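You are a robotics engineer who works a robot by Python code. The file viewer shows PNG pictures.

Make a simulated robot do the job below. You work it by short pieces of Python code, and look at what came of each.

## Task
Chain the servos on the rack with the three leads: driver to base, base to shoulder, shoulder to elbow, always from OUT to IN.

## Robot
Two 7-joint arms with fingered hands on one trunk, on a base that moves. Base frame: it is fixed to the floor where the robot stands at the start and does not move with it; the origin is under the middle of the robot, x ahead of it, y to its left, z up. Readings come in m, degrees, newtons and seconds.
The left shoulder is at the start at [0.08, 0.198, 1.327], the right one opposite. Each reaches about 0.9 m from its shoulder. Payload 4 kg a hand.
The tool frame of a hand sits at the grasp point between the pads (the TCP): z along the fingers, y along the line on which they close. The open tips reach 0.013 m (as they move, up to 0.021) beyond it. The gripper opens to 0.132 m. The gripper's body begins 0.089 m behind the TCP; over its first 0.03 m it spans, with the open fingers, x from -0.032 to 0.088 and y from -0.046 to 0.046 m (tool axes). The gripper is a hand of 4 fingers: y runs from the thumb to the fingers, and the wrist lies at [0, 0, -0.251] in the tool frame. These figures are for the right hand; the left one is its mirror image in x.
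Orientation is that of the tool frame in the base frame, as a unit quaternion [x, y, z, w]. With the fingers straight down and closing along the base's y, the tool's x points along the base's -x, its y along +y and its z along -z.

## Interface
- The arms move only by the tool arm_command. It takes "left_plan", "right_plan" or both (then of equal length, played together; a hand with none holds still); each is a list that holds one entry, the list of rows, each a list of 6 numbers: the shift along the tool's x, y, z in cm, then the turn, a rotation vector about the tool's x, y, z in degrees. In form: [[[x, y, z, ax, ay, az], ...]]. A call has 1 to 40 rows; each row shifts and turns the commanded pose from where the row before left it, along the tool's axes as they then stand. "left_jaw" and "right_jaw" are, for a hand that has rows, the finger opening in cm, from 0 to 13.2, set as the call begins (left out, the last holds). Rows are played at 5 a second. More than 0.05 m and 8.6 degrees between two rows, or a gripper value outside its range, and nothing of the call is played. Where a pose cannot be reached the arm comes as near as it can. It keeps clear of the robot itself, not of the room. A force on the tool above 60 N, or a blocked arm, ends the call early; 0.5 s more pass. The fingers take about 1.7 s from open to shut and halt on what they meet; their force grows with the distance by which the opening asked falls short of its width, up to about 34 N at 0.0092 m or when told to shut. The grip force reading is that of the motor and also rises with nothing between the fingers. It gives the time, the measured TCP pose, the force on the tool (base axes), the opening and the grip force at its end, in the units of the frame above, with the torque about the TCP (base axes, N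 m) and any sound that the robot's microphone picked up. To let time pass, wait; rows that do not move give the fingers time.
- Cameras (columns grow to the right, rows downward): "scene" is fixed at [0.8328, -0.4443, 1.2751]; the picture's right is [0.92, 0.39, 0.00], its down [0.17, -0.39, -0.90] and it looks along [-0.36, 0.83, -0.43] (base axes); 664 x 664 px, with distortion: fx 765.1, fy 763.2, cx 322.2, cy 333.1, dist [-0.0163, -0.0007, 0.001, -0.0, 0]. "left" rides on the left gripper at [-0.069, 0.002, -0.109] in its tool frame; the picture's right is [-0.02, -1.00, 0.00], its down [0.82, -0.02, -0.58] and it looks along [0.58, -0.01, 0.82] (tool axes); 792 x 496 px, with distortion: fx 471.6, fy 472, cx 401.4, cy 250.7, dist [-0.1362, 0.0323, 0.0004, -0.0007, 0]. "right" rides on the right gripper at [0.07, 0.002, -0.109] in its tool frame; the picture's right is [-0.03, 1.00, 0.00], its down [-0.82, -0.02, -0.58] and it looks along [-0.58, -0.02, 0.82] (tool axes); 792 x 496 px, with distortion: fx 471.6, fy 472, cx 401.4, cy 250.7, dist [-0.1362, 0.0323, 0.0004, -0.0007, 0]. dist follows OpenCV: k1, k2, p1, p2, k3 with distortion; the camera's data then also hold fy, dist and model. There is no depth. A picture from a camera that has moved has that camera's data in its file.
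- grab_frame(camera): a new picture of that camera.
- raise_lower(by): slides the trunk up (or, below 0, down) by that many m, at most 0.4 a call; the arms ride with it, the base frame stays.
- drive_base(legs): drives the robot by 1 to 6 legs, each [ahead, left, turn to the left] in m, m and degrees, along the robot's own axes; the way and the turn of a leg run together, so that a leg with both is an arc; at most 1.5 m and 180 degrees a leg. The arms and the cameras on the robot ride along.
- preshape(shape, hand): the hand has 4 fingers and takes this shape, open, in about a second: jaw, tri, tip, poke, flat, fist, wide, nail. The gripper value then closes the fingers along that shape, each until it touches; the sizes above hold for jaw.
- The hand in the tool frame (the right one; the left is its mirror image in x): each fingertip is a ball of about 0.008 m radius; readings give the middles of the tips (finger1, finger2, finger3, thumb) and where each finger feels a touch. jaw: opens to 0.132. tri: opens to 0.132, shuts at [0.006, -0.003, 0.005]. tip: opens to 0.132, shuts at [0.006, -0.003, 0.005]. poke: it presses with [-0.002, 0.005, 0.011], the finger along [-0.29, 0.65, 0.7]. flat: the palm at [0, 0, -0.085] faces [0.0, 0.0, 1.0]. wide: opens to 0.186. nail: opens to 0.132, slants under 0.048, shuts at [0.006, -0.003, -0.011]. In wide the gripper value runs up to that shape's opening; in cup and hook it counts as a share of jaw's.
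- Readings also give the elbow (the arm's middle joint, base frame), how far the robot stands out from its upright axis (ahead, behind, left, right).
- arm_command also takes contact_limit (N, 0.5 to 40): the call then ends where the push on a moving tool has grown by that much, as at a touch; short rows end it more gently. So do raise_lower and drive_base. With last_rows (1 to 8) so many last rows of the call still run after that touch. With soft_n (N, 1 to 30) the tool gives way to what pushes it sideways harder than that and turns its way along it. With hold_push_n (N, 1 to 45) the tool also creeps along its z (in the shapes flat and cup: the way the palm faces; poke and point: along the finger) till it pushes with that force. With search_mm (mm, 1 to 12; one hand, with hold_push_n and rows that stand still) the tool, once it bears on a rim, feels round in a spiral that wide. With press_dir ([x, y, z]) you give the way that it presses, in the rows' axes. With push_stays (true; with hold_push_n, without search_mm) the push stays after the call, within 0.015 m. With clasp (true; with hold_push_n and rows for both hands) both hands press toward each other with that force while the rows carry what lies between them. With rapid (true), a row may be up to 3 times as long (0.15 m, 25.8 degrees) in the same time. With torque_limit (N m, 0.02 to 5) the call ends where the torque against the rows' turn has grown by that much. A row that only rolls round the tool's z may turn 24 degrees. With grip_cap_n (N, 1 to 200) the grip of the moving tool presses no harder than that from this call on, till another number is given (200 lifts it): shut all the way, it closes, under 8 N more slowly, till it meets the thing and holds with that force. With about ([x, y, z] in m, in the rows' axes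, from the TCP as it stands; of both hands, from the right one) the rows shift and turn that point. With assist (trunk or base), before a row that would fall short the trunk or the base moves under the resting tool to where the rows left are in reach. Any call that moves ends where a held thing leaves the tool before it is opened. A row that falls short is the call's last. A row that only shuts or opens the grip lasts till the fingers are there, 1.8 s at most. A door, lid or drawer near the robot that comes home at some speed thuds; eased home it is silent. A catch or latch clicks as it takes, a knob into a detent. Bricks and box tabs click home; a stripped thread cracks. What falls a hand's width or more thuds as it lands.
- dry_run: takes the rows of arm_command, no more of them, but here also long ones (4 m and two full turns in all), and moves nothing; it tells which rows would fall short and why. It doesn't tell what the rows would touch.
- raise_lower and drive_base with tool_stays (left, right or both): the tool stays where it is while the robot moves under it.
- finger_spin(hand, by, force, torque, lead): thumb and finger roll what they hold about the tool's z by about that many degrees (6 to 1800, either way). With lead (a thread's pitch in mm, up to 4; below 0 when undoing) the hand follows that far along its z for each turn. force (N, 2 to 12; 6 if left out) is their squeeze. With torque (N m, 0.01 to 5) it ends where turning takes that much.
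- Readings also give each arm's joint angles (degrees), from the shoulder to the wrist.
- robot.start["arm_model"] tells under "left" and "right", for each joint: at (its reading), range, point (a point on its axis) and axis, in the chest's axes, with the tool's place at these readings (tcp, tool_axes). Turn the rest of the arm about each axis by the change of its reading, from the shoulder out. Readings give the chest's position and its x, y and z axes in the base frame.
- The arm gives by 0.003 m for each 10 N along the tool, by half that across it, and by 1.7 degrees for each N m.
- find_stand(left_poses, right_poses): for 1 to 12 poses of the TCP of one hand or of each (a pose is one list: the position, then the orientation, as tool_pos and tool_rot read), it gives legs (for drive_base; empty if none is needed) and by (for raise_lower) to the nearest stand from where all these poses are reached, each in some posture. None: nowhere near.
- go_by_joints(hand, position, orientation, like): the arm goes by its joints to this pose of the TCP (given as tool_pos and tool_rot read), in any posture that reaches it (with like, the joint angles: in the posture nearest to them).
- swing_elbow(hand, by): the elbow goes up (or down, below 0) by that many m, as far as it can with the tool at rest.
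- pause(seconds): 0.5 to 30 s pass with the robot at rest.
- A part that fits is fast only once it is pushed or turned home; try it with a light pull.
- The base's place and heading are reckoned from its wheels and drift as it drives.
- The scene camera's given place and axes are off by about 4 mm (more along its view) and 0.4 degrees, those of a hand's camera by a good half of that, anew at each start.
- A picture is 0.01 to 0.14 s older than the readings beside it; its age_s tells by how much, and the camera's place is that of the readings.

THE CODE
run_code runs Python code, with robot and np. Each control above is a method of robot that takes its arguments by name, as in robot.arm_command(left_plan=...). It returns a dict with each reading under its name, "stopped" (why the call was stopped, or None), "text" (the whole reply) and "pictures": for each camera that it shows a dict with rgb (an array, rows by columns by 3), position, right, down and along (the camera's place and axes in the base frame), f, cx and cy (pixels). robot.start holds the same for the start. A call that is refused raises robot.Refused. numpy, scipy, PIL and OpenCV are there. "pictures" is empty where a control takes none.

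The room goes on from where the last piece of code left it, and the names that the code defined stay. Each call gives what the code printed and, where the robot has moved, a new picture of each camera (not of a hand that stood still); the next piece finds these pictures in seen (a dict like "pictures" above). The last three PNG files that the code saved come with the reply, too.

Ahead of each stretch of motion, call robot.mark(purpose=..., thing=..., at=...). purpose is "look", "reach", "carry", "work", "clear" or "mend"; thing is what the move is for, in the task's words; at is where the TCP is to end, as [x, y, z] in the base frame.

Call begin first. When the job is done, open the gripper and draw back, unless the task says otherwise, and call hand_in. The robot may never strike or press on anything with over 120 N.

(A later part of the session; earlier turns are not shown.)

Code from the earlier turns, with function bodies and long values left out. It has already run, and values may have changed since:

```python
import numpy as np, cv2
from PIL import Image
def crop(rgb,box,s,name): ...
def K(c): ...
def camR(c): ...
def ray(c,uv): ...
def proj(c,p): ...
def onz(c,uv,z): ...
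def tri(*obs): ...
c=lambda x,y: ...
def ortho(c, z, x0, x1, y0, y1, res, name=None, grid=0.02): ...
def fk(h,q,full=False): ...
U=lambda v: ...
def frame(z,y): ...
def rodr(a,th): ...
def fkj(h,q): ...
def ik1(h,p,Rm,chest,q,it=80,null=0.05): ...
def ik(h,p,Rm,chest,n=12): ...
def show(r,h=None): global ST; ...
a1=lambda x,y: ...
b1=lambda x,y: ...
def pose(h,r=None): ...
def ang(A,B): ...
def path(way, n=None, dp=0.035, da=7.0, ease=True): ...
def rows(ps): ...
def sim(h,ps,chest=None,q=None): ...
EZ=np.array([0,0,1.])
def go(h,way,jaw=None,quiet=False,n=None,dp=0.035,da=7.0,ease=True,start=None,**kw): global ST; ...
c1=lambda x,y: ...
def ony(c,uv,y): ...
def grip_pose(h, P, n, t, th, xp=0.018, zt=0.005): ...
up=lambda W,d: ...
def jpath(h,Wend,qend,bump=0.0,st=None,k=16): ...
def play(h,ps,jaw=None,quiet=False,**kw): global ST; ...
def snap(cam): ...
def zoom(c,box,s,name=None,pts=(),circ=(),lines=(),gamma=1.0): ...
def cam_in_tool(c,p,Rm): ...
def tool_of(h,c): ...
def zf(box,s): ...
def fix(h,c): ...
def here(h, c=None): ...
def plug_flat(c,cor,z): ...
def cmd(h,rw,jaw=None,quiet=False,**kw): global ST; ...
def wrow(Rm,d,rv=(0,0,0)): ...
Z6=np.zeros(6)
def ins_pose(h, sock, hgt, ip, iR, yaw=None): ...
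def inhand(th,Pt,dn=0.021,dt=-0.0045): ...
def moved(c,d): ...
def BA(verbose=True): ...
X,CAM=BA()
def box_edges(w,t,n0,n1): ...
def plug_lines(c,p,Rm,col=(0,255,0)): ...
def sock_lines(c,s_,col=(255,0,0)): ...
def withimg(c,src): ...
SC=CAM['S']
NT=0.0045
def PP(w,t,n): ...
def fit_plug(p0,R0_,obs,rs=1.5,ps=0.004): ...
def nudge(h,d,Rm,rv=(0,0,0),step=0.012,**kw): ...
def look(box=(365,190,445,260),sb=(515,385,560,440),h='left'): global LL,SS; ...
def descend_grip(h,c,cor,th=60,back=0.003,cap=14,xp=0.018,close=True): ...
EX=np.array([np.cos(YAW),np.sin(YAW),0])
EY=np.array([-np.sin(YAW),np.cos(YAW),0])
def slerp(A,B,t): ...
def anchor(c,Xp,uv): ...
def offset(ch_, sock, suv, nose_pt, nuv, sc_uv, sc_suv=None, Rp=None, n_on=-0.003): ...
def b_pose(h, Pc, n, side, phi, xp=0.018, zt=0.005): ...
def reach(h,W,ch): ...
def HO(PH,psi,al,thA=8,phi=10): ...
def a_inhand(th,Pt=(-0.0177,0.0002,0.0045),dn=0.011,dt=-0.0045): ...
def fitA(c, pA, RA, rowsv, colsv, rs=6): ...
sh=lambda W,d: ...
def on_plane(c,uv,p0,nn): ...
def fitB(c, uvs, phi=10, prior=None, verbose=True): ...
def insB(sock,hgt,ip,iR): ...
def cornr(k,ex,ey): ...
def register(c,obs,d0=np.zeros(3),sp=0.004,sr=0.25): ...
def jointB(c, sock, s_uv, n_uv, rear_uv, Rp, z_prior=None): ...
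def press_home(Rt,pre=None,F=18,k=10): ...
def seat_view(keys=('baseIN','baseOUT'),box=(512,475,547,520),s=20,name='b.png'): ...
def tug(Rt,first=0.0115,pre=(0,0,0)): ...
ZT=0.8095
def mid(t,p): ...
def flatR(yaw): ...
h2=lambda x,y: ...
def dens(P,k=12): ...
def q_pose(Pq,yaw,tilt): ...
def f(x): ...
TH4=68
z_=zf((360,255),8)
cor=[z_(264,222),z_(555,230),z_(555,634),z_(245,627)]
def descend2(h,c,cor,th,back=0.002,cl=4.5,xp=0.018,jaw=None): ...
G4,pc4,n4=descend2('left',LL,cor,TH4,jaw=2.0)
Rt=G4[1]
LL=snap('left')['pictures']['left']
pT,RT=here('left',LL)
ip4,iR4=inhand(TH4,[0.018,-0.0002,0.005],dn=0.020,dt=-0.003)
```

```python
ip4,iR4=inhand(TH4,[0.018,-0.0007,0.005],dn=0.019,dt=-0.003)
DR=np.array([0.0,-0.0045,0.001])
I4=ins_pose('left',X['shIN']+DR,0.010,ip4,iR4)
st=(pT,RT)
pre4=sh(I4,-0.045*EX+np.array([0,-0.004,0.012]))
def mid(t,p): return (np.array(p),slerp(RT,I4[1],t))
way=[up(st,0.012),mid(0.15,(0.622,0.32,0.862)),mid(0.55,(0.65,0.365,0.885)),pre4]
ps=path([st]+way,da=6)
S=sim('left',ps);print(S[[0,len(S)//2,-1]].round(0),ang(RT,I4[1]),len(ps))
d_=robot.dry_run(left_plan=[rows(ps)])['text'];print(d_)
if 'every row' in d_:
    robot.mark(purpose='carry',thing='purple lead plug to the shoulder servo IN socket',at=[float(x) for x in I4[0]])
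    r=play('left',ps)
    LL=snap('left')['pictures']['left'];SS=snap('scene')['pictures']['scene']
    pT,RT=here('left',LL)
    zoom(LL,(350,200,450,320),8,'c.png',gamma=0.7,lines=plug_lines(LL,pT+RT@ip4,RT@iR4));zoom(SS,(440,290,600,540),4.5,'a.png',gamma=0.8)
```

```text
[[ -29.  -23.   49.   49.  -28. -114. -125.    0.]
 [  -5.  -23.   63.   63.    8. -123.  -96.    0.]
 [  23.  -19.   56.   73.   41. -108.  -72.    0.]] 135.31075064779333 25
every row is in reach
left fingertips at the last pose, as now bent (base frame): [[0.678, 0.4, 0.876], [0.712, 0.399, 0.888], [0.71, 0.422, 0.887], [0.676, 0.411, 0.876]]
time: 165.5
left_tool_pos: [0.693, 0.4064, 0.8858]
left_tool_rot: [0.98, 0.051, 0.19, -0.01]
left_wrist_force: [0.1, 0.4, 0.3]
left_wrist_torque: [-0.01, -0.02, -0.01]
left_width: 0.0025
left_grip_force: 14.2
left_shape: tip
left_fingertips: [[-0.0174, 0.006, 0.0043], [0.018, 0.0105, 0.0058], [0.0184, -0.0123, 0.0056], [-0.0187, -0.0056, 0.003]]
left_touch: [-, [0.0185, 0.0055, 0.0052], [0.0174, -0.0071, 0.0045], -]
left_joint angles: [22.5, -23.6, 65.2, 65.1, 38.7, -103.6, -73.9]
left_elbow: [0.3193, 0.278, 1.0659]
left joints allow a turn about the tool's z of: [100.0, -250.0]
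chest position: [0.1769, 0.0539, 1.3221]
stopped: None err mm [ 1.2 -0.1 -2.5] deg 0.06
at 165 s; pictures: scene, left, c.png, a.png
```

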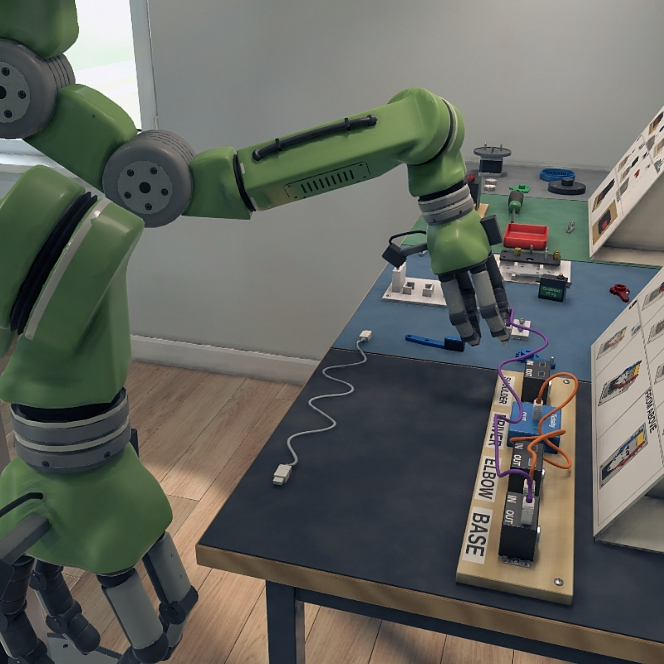

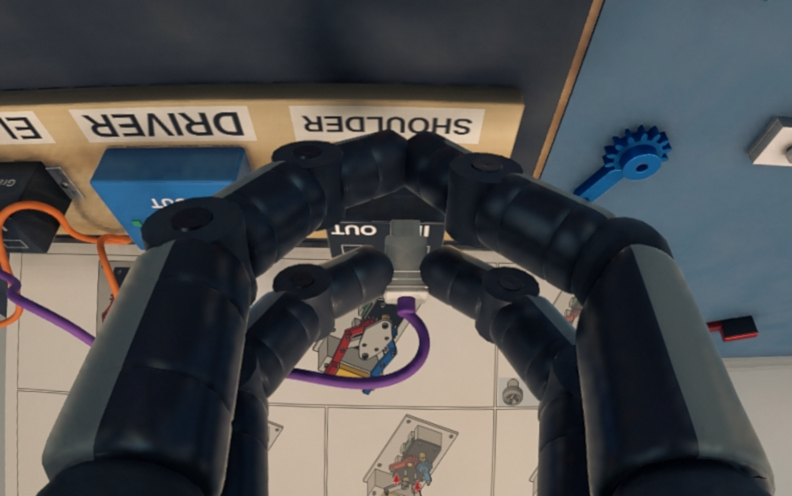

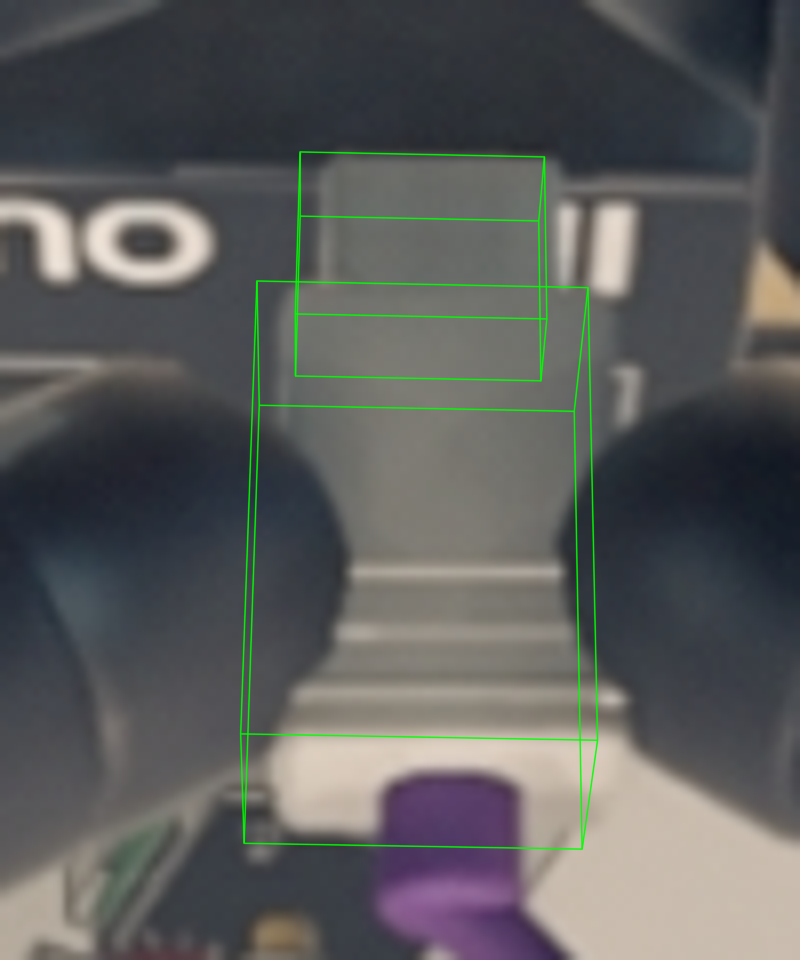

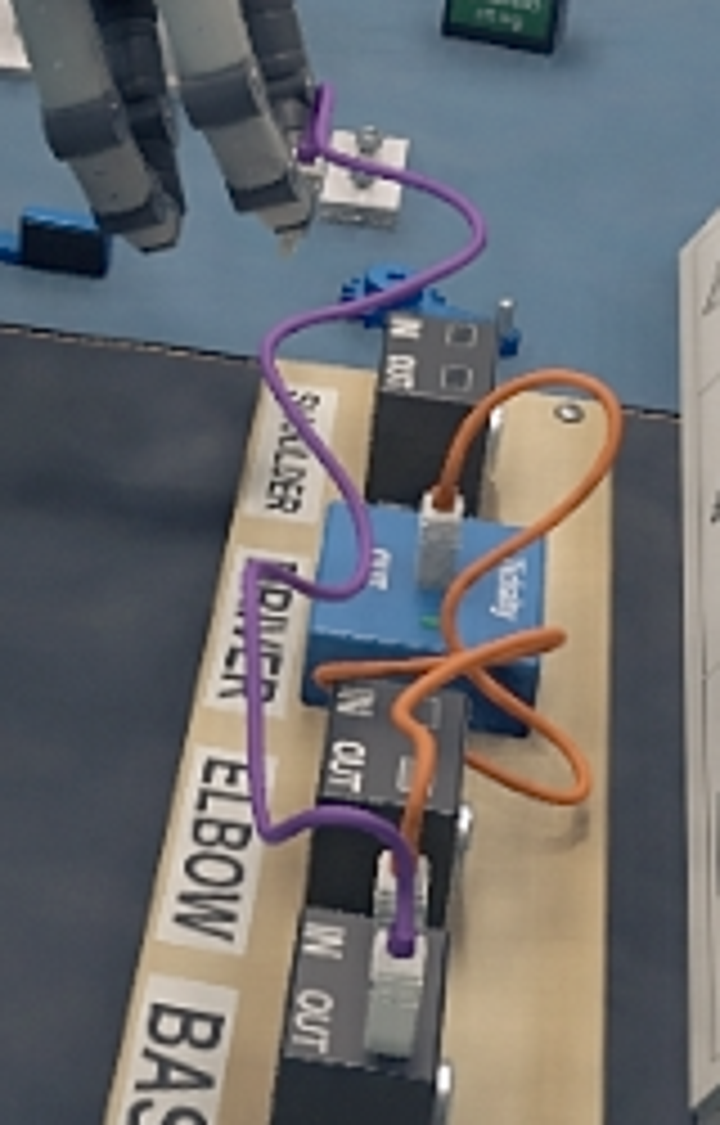

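```python
ip4,iR4=inhand(TH4,[0.018,-0.0014,0.005],dn=0.0188,dt=-0.003)
I4=ins_pose('left',X['shIN']+DR,0.009,ip4,iR4)
st=(pT,RT)
ps=path([st,sh(I4,-0.012*EX+0.006*EZ),I4],dp=0.015)
r=play('left',ps,quiet=True)
sb4=(519,335,564,385)
look(box=(360,180,455,260),sb=sb4);print([l for l in r['text'].split('\n') if 'touch' in l])
```

```text
stopped: None err mm [-0.9  0.3  0.1] deg 0.41
tool from camera [0.7353 0.4128 0.8752]
['left_touch: [-, [0.0176, 0.0041, 0.005], [0.0191, -0.0086, 0.0049], -]']
at 167 s; pictures: scene, left, a.png
```

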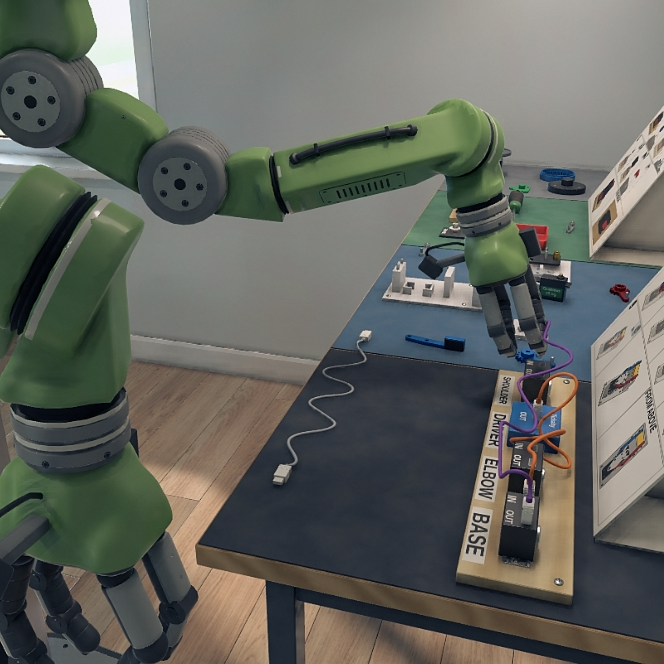

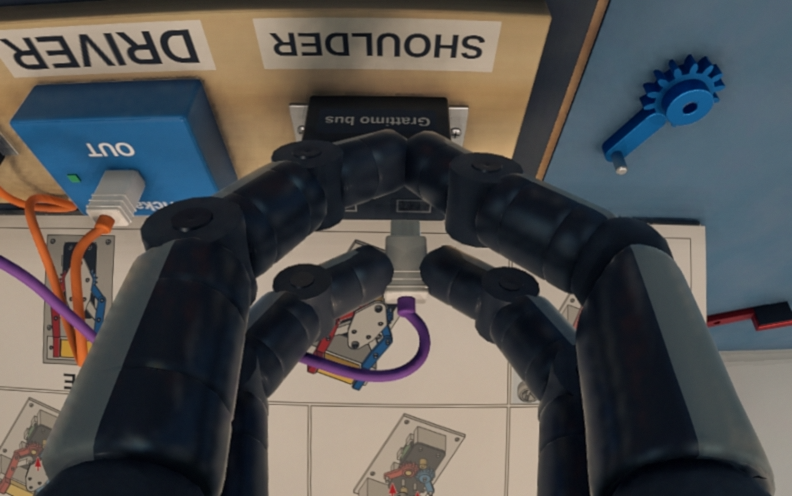

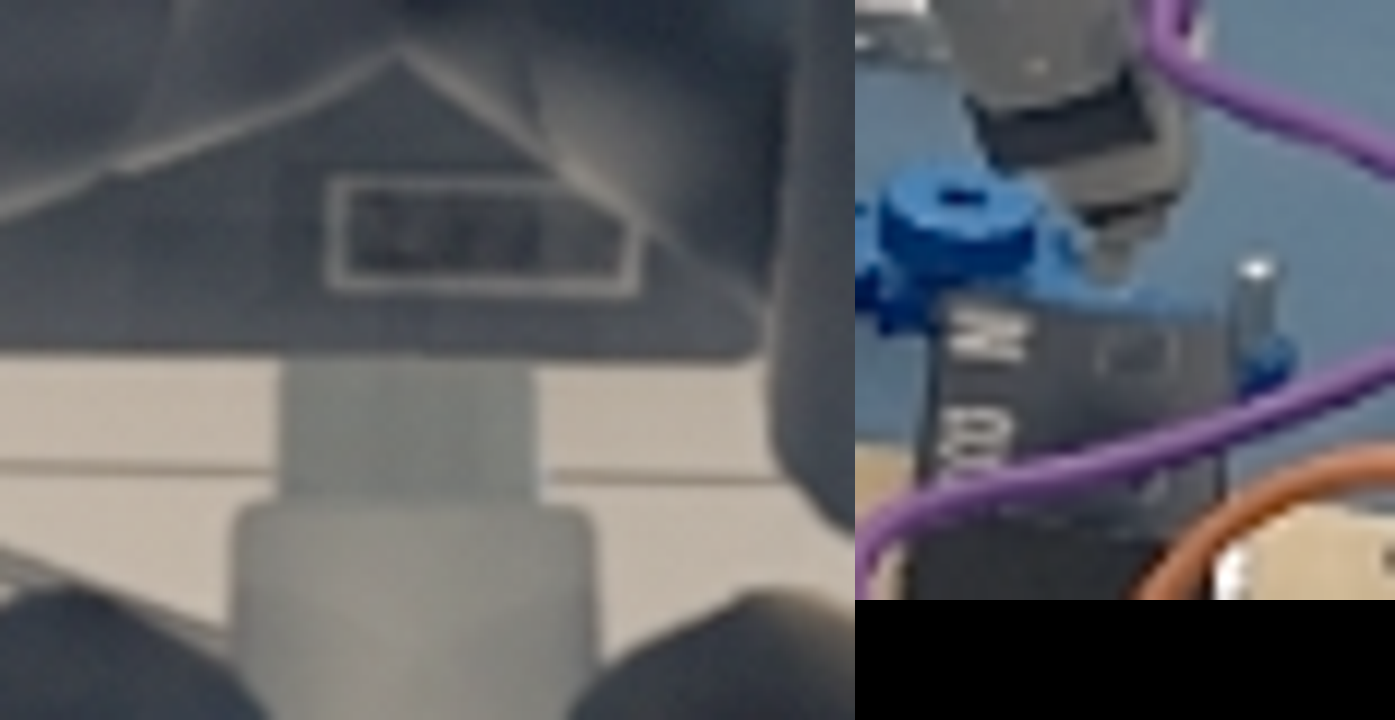

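```python
zl=zf((360,180),9);zs=zf(sb4[:2],12)
x=offset(LL,X['shIN'],zl(485,235),PP(0,NT/2,0),zl(409,358),zs(256,275),zs(282,352))
pT,RT=here('left',LL)
ca=anchor(LL,X['shIN'],zl(485,235));d=ca['position']-LL['position'];print('anchor shift',(d*1e3).round(2))
nose=pT+RT@ip4+d-X['shIN'];print('by kinematics',(np.array([nose@EX,nose@EY,nose[2]])*1e3).round(2))
print(proj(SC,X['shIN']),zs(282,352))
# yaw check
a=onz(LL,zl(335,285),X['shIN'][2]);b=onz(LL,zl(632,288),X['shIN'][2]);print('socket edge yaw',np.degrees(np.arctan2(*(b-a)[[1,0]])),np.linalg.norm(b-a),'tool y yaw',np.degrees(np.arctan2(-RT[1,1],-RT[0,1])))
```

```text
nose rel socket: ahead -3.51 left -3.07 up 10.30 mm
anchor shift [-0.81  2.84 -0.47]
by kinematics [-2.56 -3.23  9.58]
[541.7125 363.78  ] (542.0416666666666, 363.875)
socket edge yaw 96.79152375950514 0.011699077243205815 tool y yaw 95.74526748989777
at 167 s; pictures: none, as the robot has not moved
```

```python
Rt=I4[1]
d=0.0031*EX+0.0031*EY-0.007*EZ
r=cmd('left',[wrow(Rt,d*0.5),wrow(Rt,d*0.35),wrow(Rt,d*0.15)],quiet=True)
look(box=(360,180,455,260),sb=sb4)
```

```text
tool from camera [0.7379 0.417  0.8703]
at 168 s; pictures: scene, left, a.png
```

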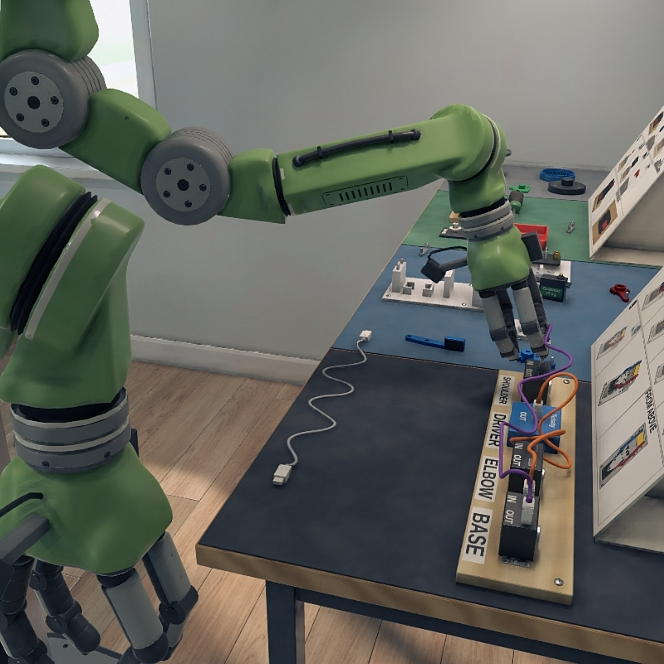

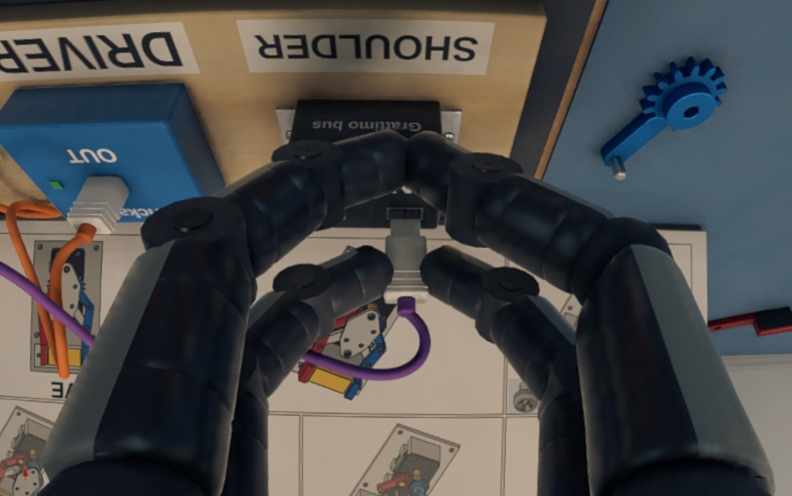

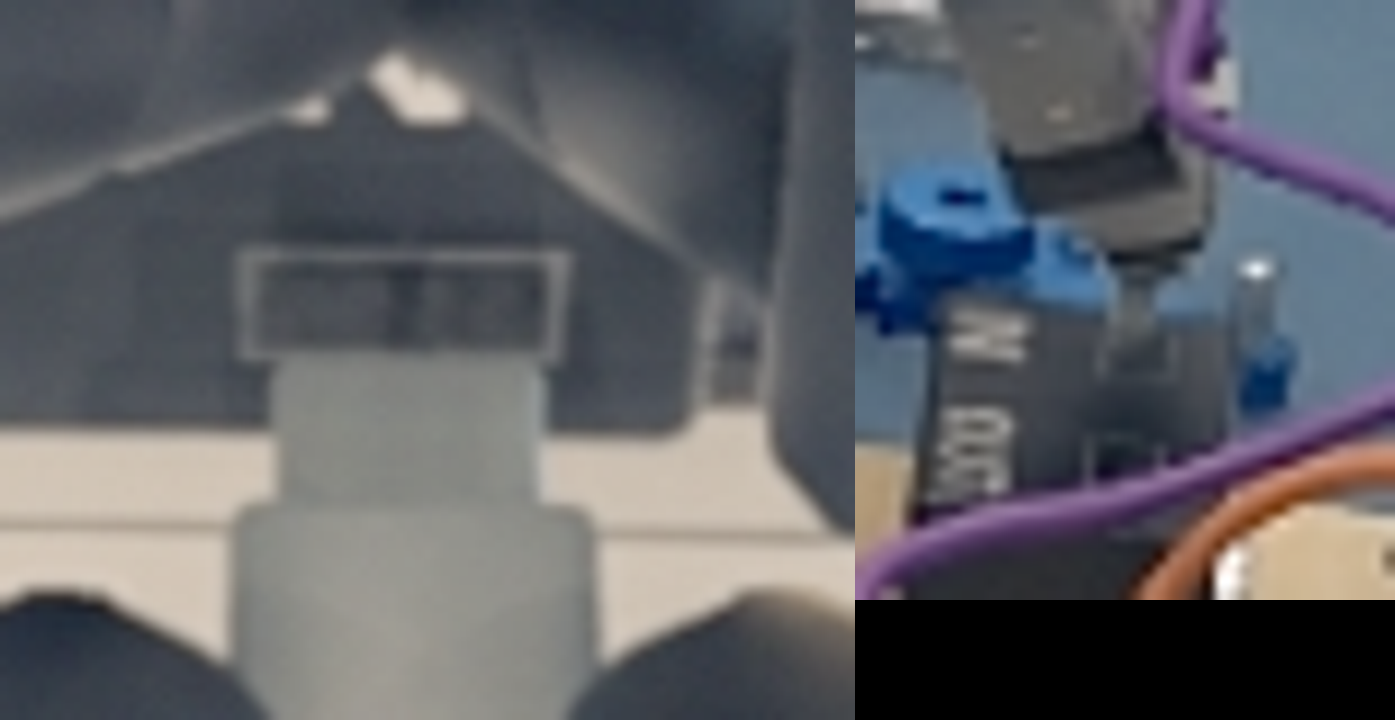

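```python
x=offset(LL,X['shIN'],zl(403,306),PP(0,NT/2,0),zl(409,358),zs(278,335),zs(282,352))
corr=-np.r_[x[:2],0]
if np.linalg.norm(corr)<0.0015:
    robot.mark(purpose='work',thing='push the purple plug into the shoulder servo IN socket',at=[float(v) for v in ins_pose('left',X['shIN']+DR,-0.008,ip4,iR4)[0]])
    rw=[wrow(Rt,corr-0.001*EZ)]+[wrow(Rt,-0.0015*EZ)]*8
    r=cmd('left',rw,contact_limit=6)
    look(box=(360,180,455,260),sb=sb4)
```

```text
nose rel socket: ahead -0.62 left 0.15 up 4.56 mm
time: 170.1
left_tool_pos: [0.7392, 0.4172, 0.8623]
left_tool_rot: [0.98, 0.053, 0.19, -0.011]
left_wrist_force: [0.6, 1.3, 0.7]
left_wrist_torque: [0.0, -0.04, 0.03]
left_width: 0.003
left_grip_force: 13.6
left_shape: tip
left_fingertips: [[-0.0174, 0.006, 0.0043], [0.018, 0.0105, 0.0058], [0.0173, -0.0128, 0.0048], [-0.0187, -0.0056, 0.003]]
left_touch: [-, [0.0174, 0.0052, 0.0046], [0.0173, -0.0073, 0.0049], -]
left_joint angles: [21.1, -11.1, 57.8, 55.4, 35.0, -96.9, -75.6]
left_elbow: [0.3606, 0.2964, 1.0672]
left joints allow a turn about the tool's z of: [100.0, -250.0]
chest position: [0.1773, 0.0541, 1.322]
stopped in row 9 (left hand): the force on the tool changed by as much as was asked; the commanded pose now lies on the row's line, as far along as the tool got
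tool from camera [0.7393 0.4181 0.8624]
at 170 s; pictures: scene, left, a.png
```

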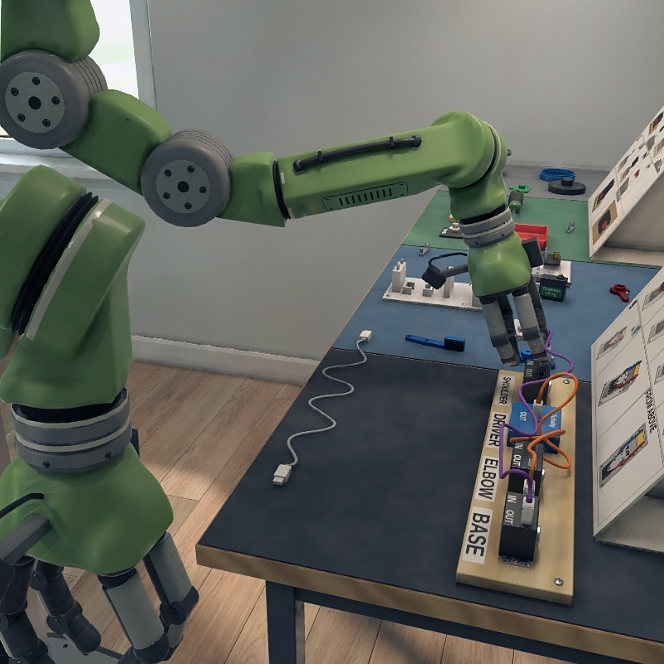

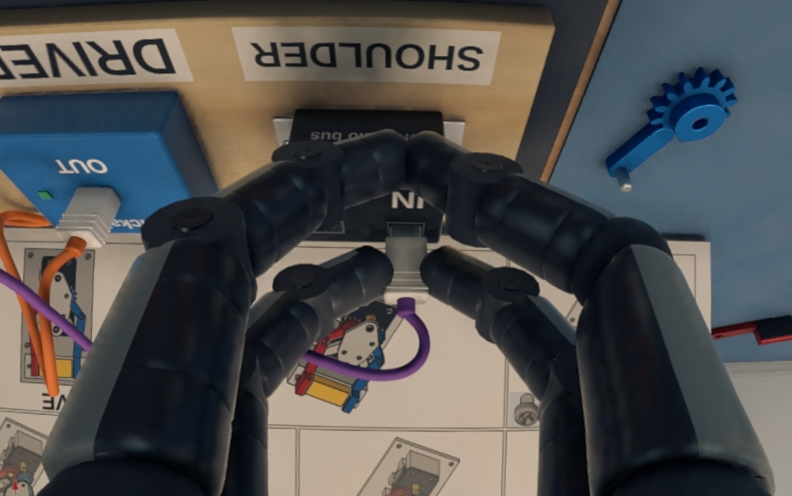

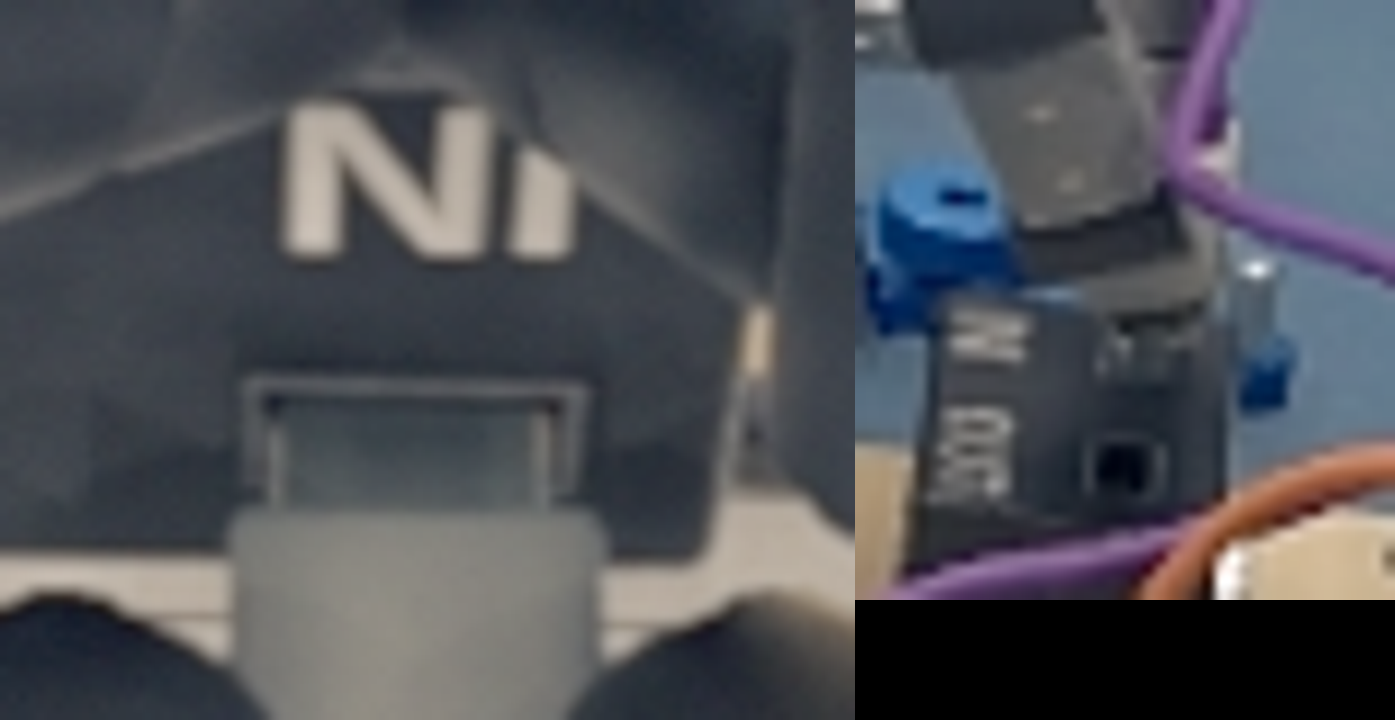

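```python
ok=press_home(Rt,pre=-0.0008*EX)
print(ok)
look(box=(360,180,455,260),sb=sb4)
if ok:
    tug(Rt,0.012)
    LL=snap('left')['pictures']['left'];zoom(LL,(360,180,455,260),9,'b.png',gamma=0.6)
```

```text
time: 172.7
left_tool_pos: [0.7391, 0.4166, 0.8539]
left_tool_rot: [0.978, 0.054, 0.2, -0.014]
left_wrist_force: [-4.4, 0.1, 18.0]
left_mean force: [-2.11, -0.29, 14.63]
left_wrist_torque: [0.07, -0.36, 0.02]
left_width: 0.0031
left_grip_force: 24.7
left_shape: tip
left_fingertips: [[-0.0175, 0.0039, 0.0044], [0.0174, 0.0092, 0.0036], [0.0179, -0.0122, 0.0058], [-0.0184, -0.005, 0.0044]]
left_touch: [-, [0.0176, 0.0057, 0.0039], [0.0181, -0.0082, 0.0054], -]
left_joint angles: [21.3, -11.3, 56.1, 55.8, 33.8, -93.6, -77.3]
left_elbow: [0.3589, 0.2925, 1.0646]
left joints allow a turn about the tool's z of: [100.0, -260.0]
chest position: [0.1738, 0.0517, 1.3217]
heard: snap
True
tool from camera [0.7387 0.4172 0.8552]
[1.08, -1.48, 2.56] [0.7372, 0.417, 0.8566]
2.5 [1.26, -1.17, -0.62] [0.7389, 0.4171, 0.8567] False
0.9 [0.95, -0.3, -2.35] [0.7391, 0.417, 0.857] False
at 176 s; pictures: scene, left, a.png, b.png
```

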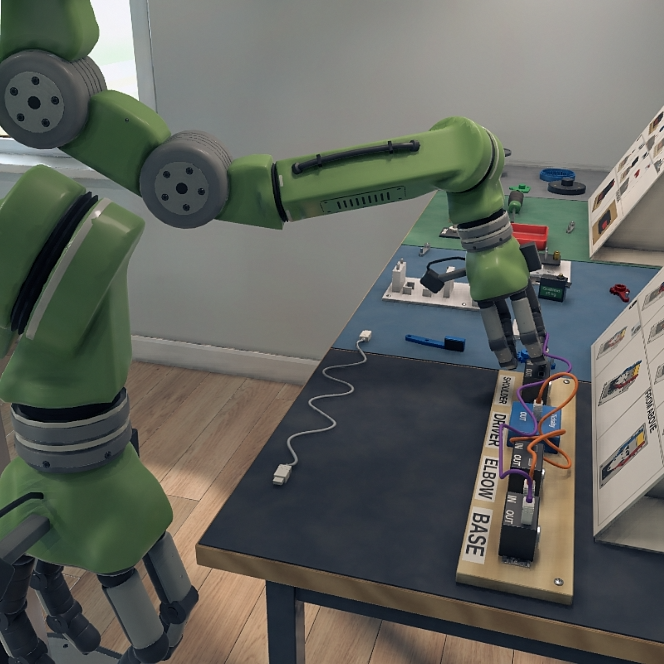

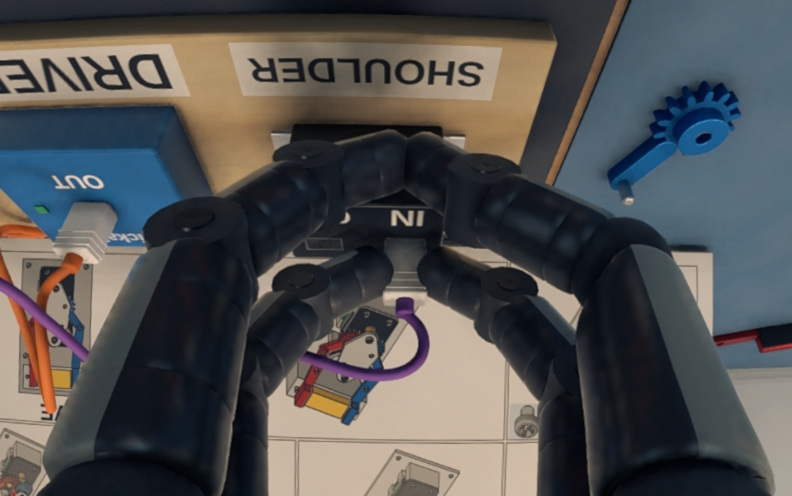

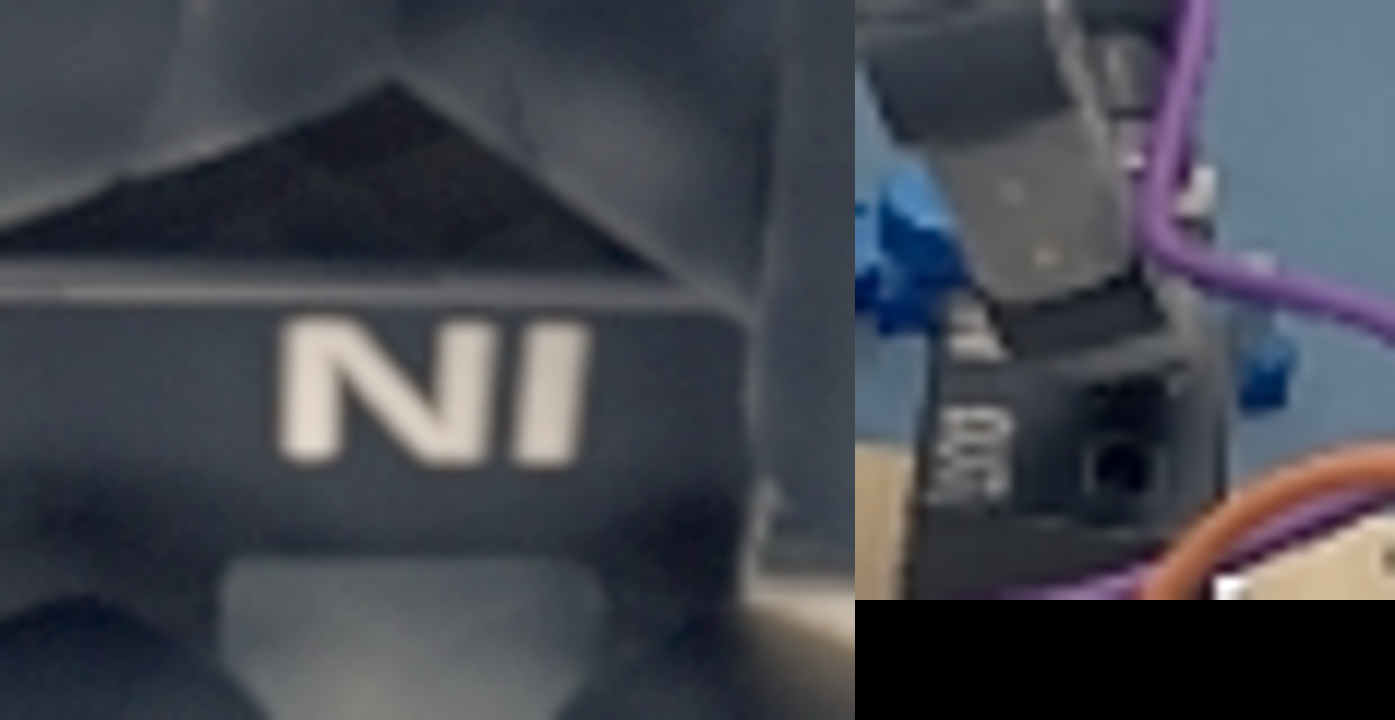

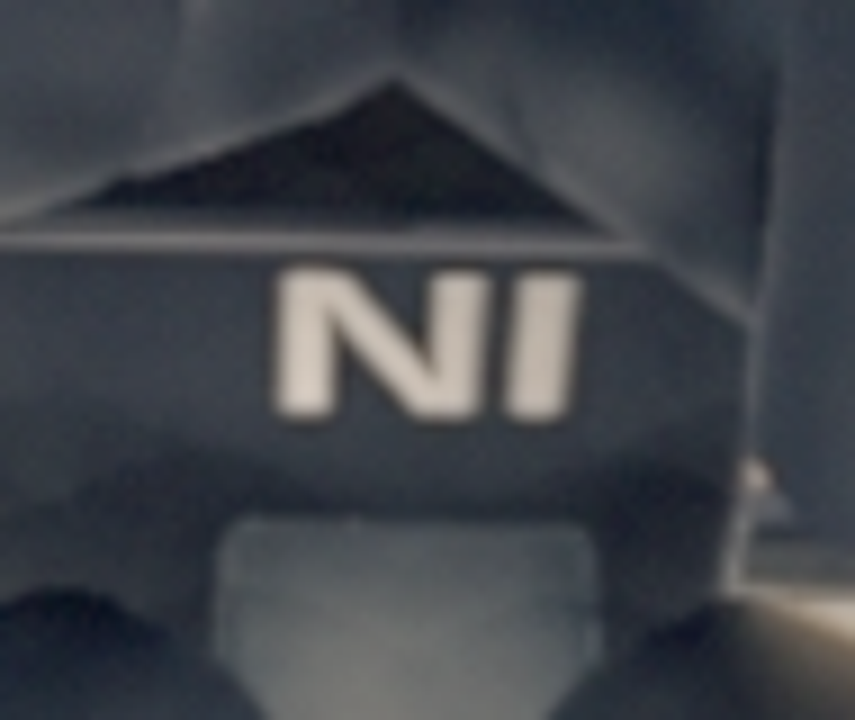

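```python
st=here('left')
Wc=sh(st,-0.05*EX+0.035*EZ-0.012*EY)
robot.mark(purpose='clear',thing='purple plug in the shoulder servo IN socket',at=[float(v) for v in Wc[0]])
ps=[st,st,st]+path([st,sh(st,-0.014*EX+0.005*EZ),Wc],dp=0.02)[1:]
r=play('left',ps,jaw=2.4,quiet=True);print('heard' in r['text'])
LL=snap('left')['pictures']['left'];SS=snap('scene')['pictures']['scene']
seat_view(('shIN',),box=(524,335,559,380),s=18)
zoom(SS,(470,300,600,540),5,'a.png',gamma=0.8)
Image.fromarray(LL['rgb']).resize((1584,992),Image.LANCZOS).save('c.png')
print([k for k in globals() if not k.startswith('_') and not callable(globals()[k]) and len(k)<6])
```

```text
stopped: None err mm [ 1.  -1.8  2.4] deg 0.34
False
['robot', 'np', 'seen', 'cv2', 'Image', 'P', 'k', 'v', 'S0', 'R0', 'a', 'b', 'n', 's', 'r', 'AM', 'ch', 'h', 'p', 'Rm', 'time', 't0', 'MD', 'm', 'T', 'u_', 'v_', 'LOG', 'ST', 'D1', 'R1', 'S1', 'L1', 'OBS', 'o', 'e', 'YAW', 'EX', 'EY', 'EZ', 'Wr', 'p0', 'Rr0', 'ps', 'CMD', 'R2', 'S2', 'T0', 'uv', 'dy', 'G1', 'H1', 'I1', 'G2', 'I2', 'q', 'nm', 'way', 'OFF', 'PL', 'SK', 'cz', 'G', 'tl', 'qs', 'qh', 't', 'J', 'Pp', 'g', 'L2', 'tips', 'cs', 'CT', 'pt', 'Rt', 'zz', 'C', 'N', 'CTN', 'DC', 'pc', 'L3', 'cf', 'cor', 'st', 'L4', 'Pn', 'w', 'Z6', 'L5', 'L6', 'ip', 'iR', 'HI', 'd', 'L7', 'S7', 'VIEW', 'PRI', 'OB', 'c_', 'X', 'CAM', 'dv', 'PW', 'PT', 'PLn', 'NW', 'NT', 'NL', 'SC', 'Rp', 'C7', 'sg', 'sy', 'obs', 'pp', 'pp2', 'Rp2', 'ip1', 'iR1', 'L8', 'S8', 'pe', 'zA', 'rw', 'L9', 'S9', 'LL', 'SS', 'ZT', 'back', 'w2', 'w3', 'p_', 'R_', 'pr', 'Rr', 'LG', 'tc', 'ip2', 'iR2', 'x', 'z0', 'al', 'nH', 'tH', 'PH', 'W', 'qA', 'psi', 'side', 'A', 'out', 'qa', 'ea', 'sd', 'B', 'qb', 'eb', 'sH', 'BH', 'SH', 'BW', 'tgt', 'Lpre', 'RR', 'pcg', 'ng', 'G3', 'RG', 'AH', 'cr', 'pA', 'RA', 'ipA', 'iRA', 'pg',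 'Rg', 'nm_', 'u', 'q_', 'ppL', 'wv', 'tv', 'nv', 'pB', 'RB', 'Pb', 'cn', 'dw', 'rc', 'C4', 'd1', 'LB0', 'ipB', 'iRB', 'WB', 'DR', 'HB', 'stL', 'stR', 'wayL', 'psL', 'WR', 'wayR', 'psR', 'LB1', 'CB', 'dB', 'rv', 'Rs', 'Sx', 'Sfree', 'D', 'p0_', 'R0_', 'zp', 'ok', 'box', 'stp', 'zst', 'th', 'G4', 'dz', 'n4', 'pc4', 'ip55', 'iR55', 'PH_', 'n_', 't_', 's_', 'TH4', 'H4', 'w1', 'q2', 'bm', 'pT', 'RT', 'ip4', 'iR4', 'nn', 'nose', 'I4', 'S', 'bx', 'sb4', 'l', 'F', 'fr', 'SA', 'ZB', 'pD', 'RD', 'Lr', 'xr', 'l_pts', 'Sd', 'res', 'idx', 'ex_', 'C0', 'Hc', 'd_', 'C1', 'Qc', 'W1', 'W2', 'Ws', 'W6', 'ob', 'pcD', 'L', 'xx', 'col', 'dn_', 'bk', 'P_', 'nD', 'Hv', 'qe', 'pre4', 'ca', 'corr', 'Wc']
at 179 s; pictures: scene, left, b.png, a.png, c.png
```

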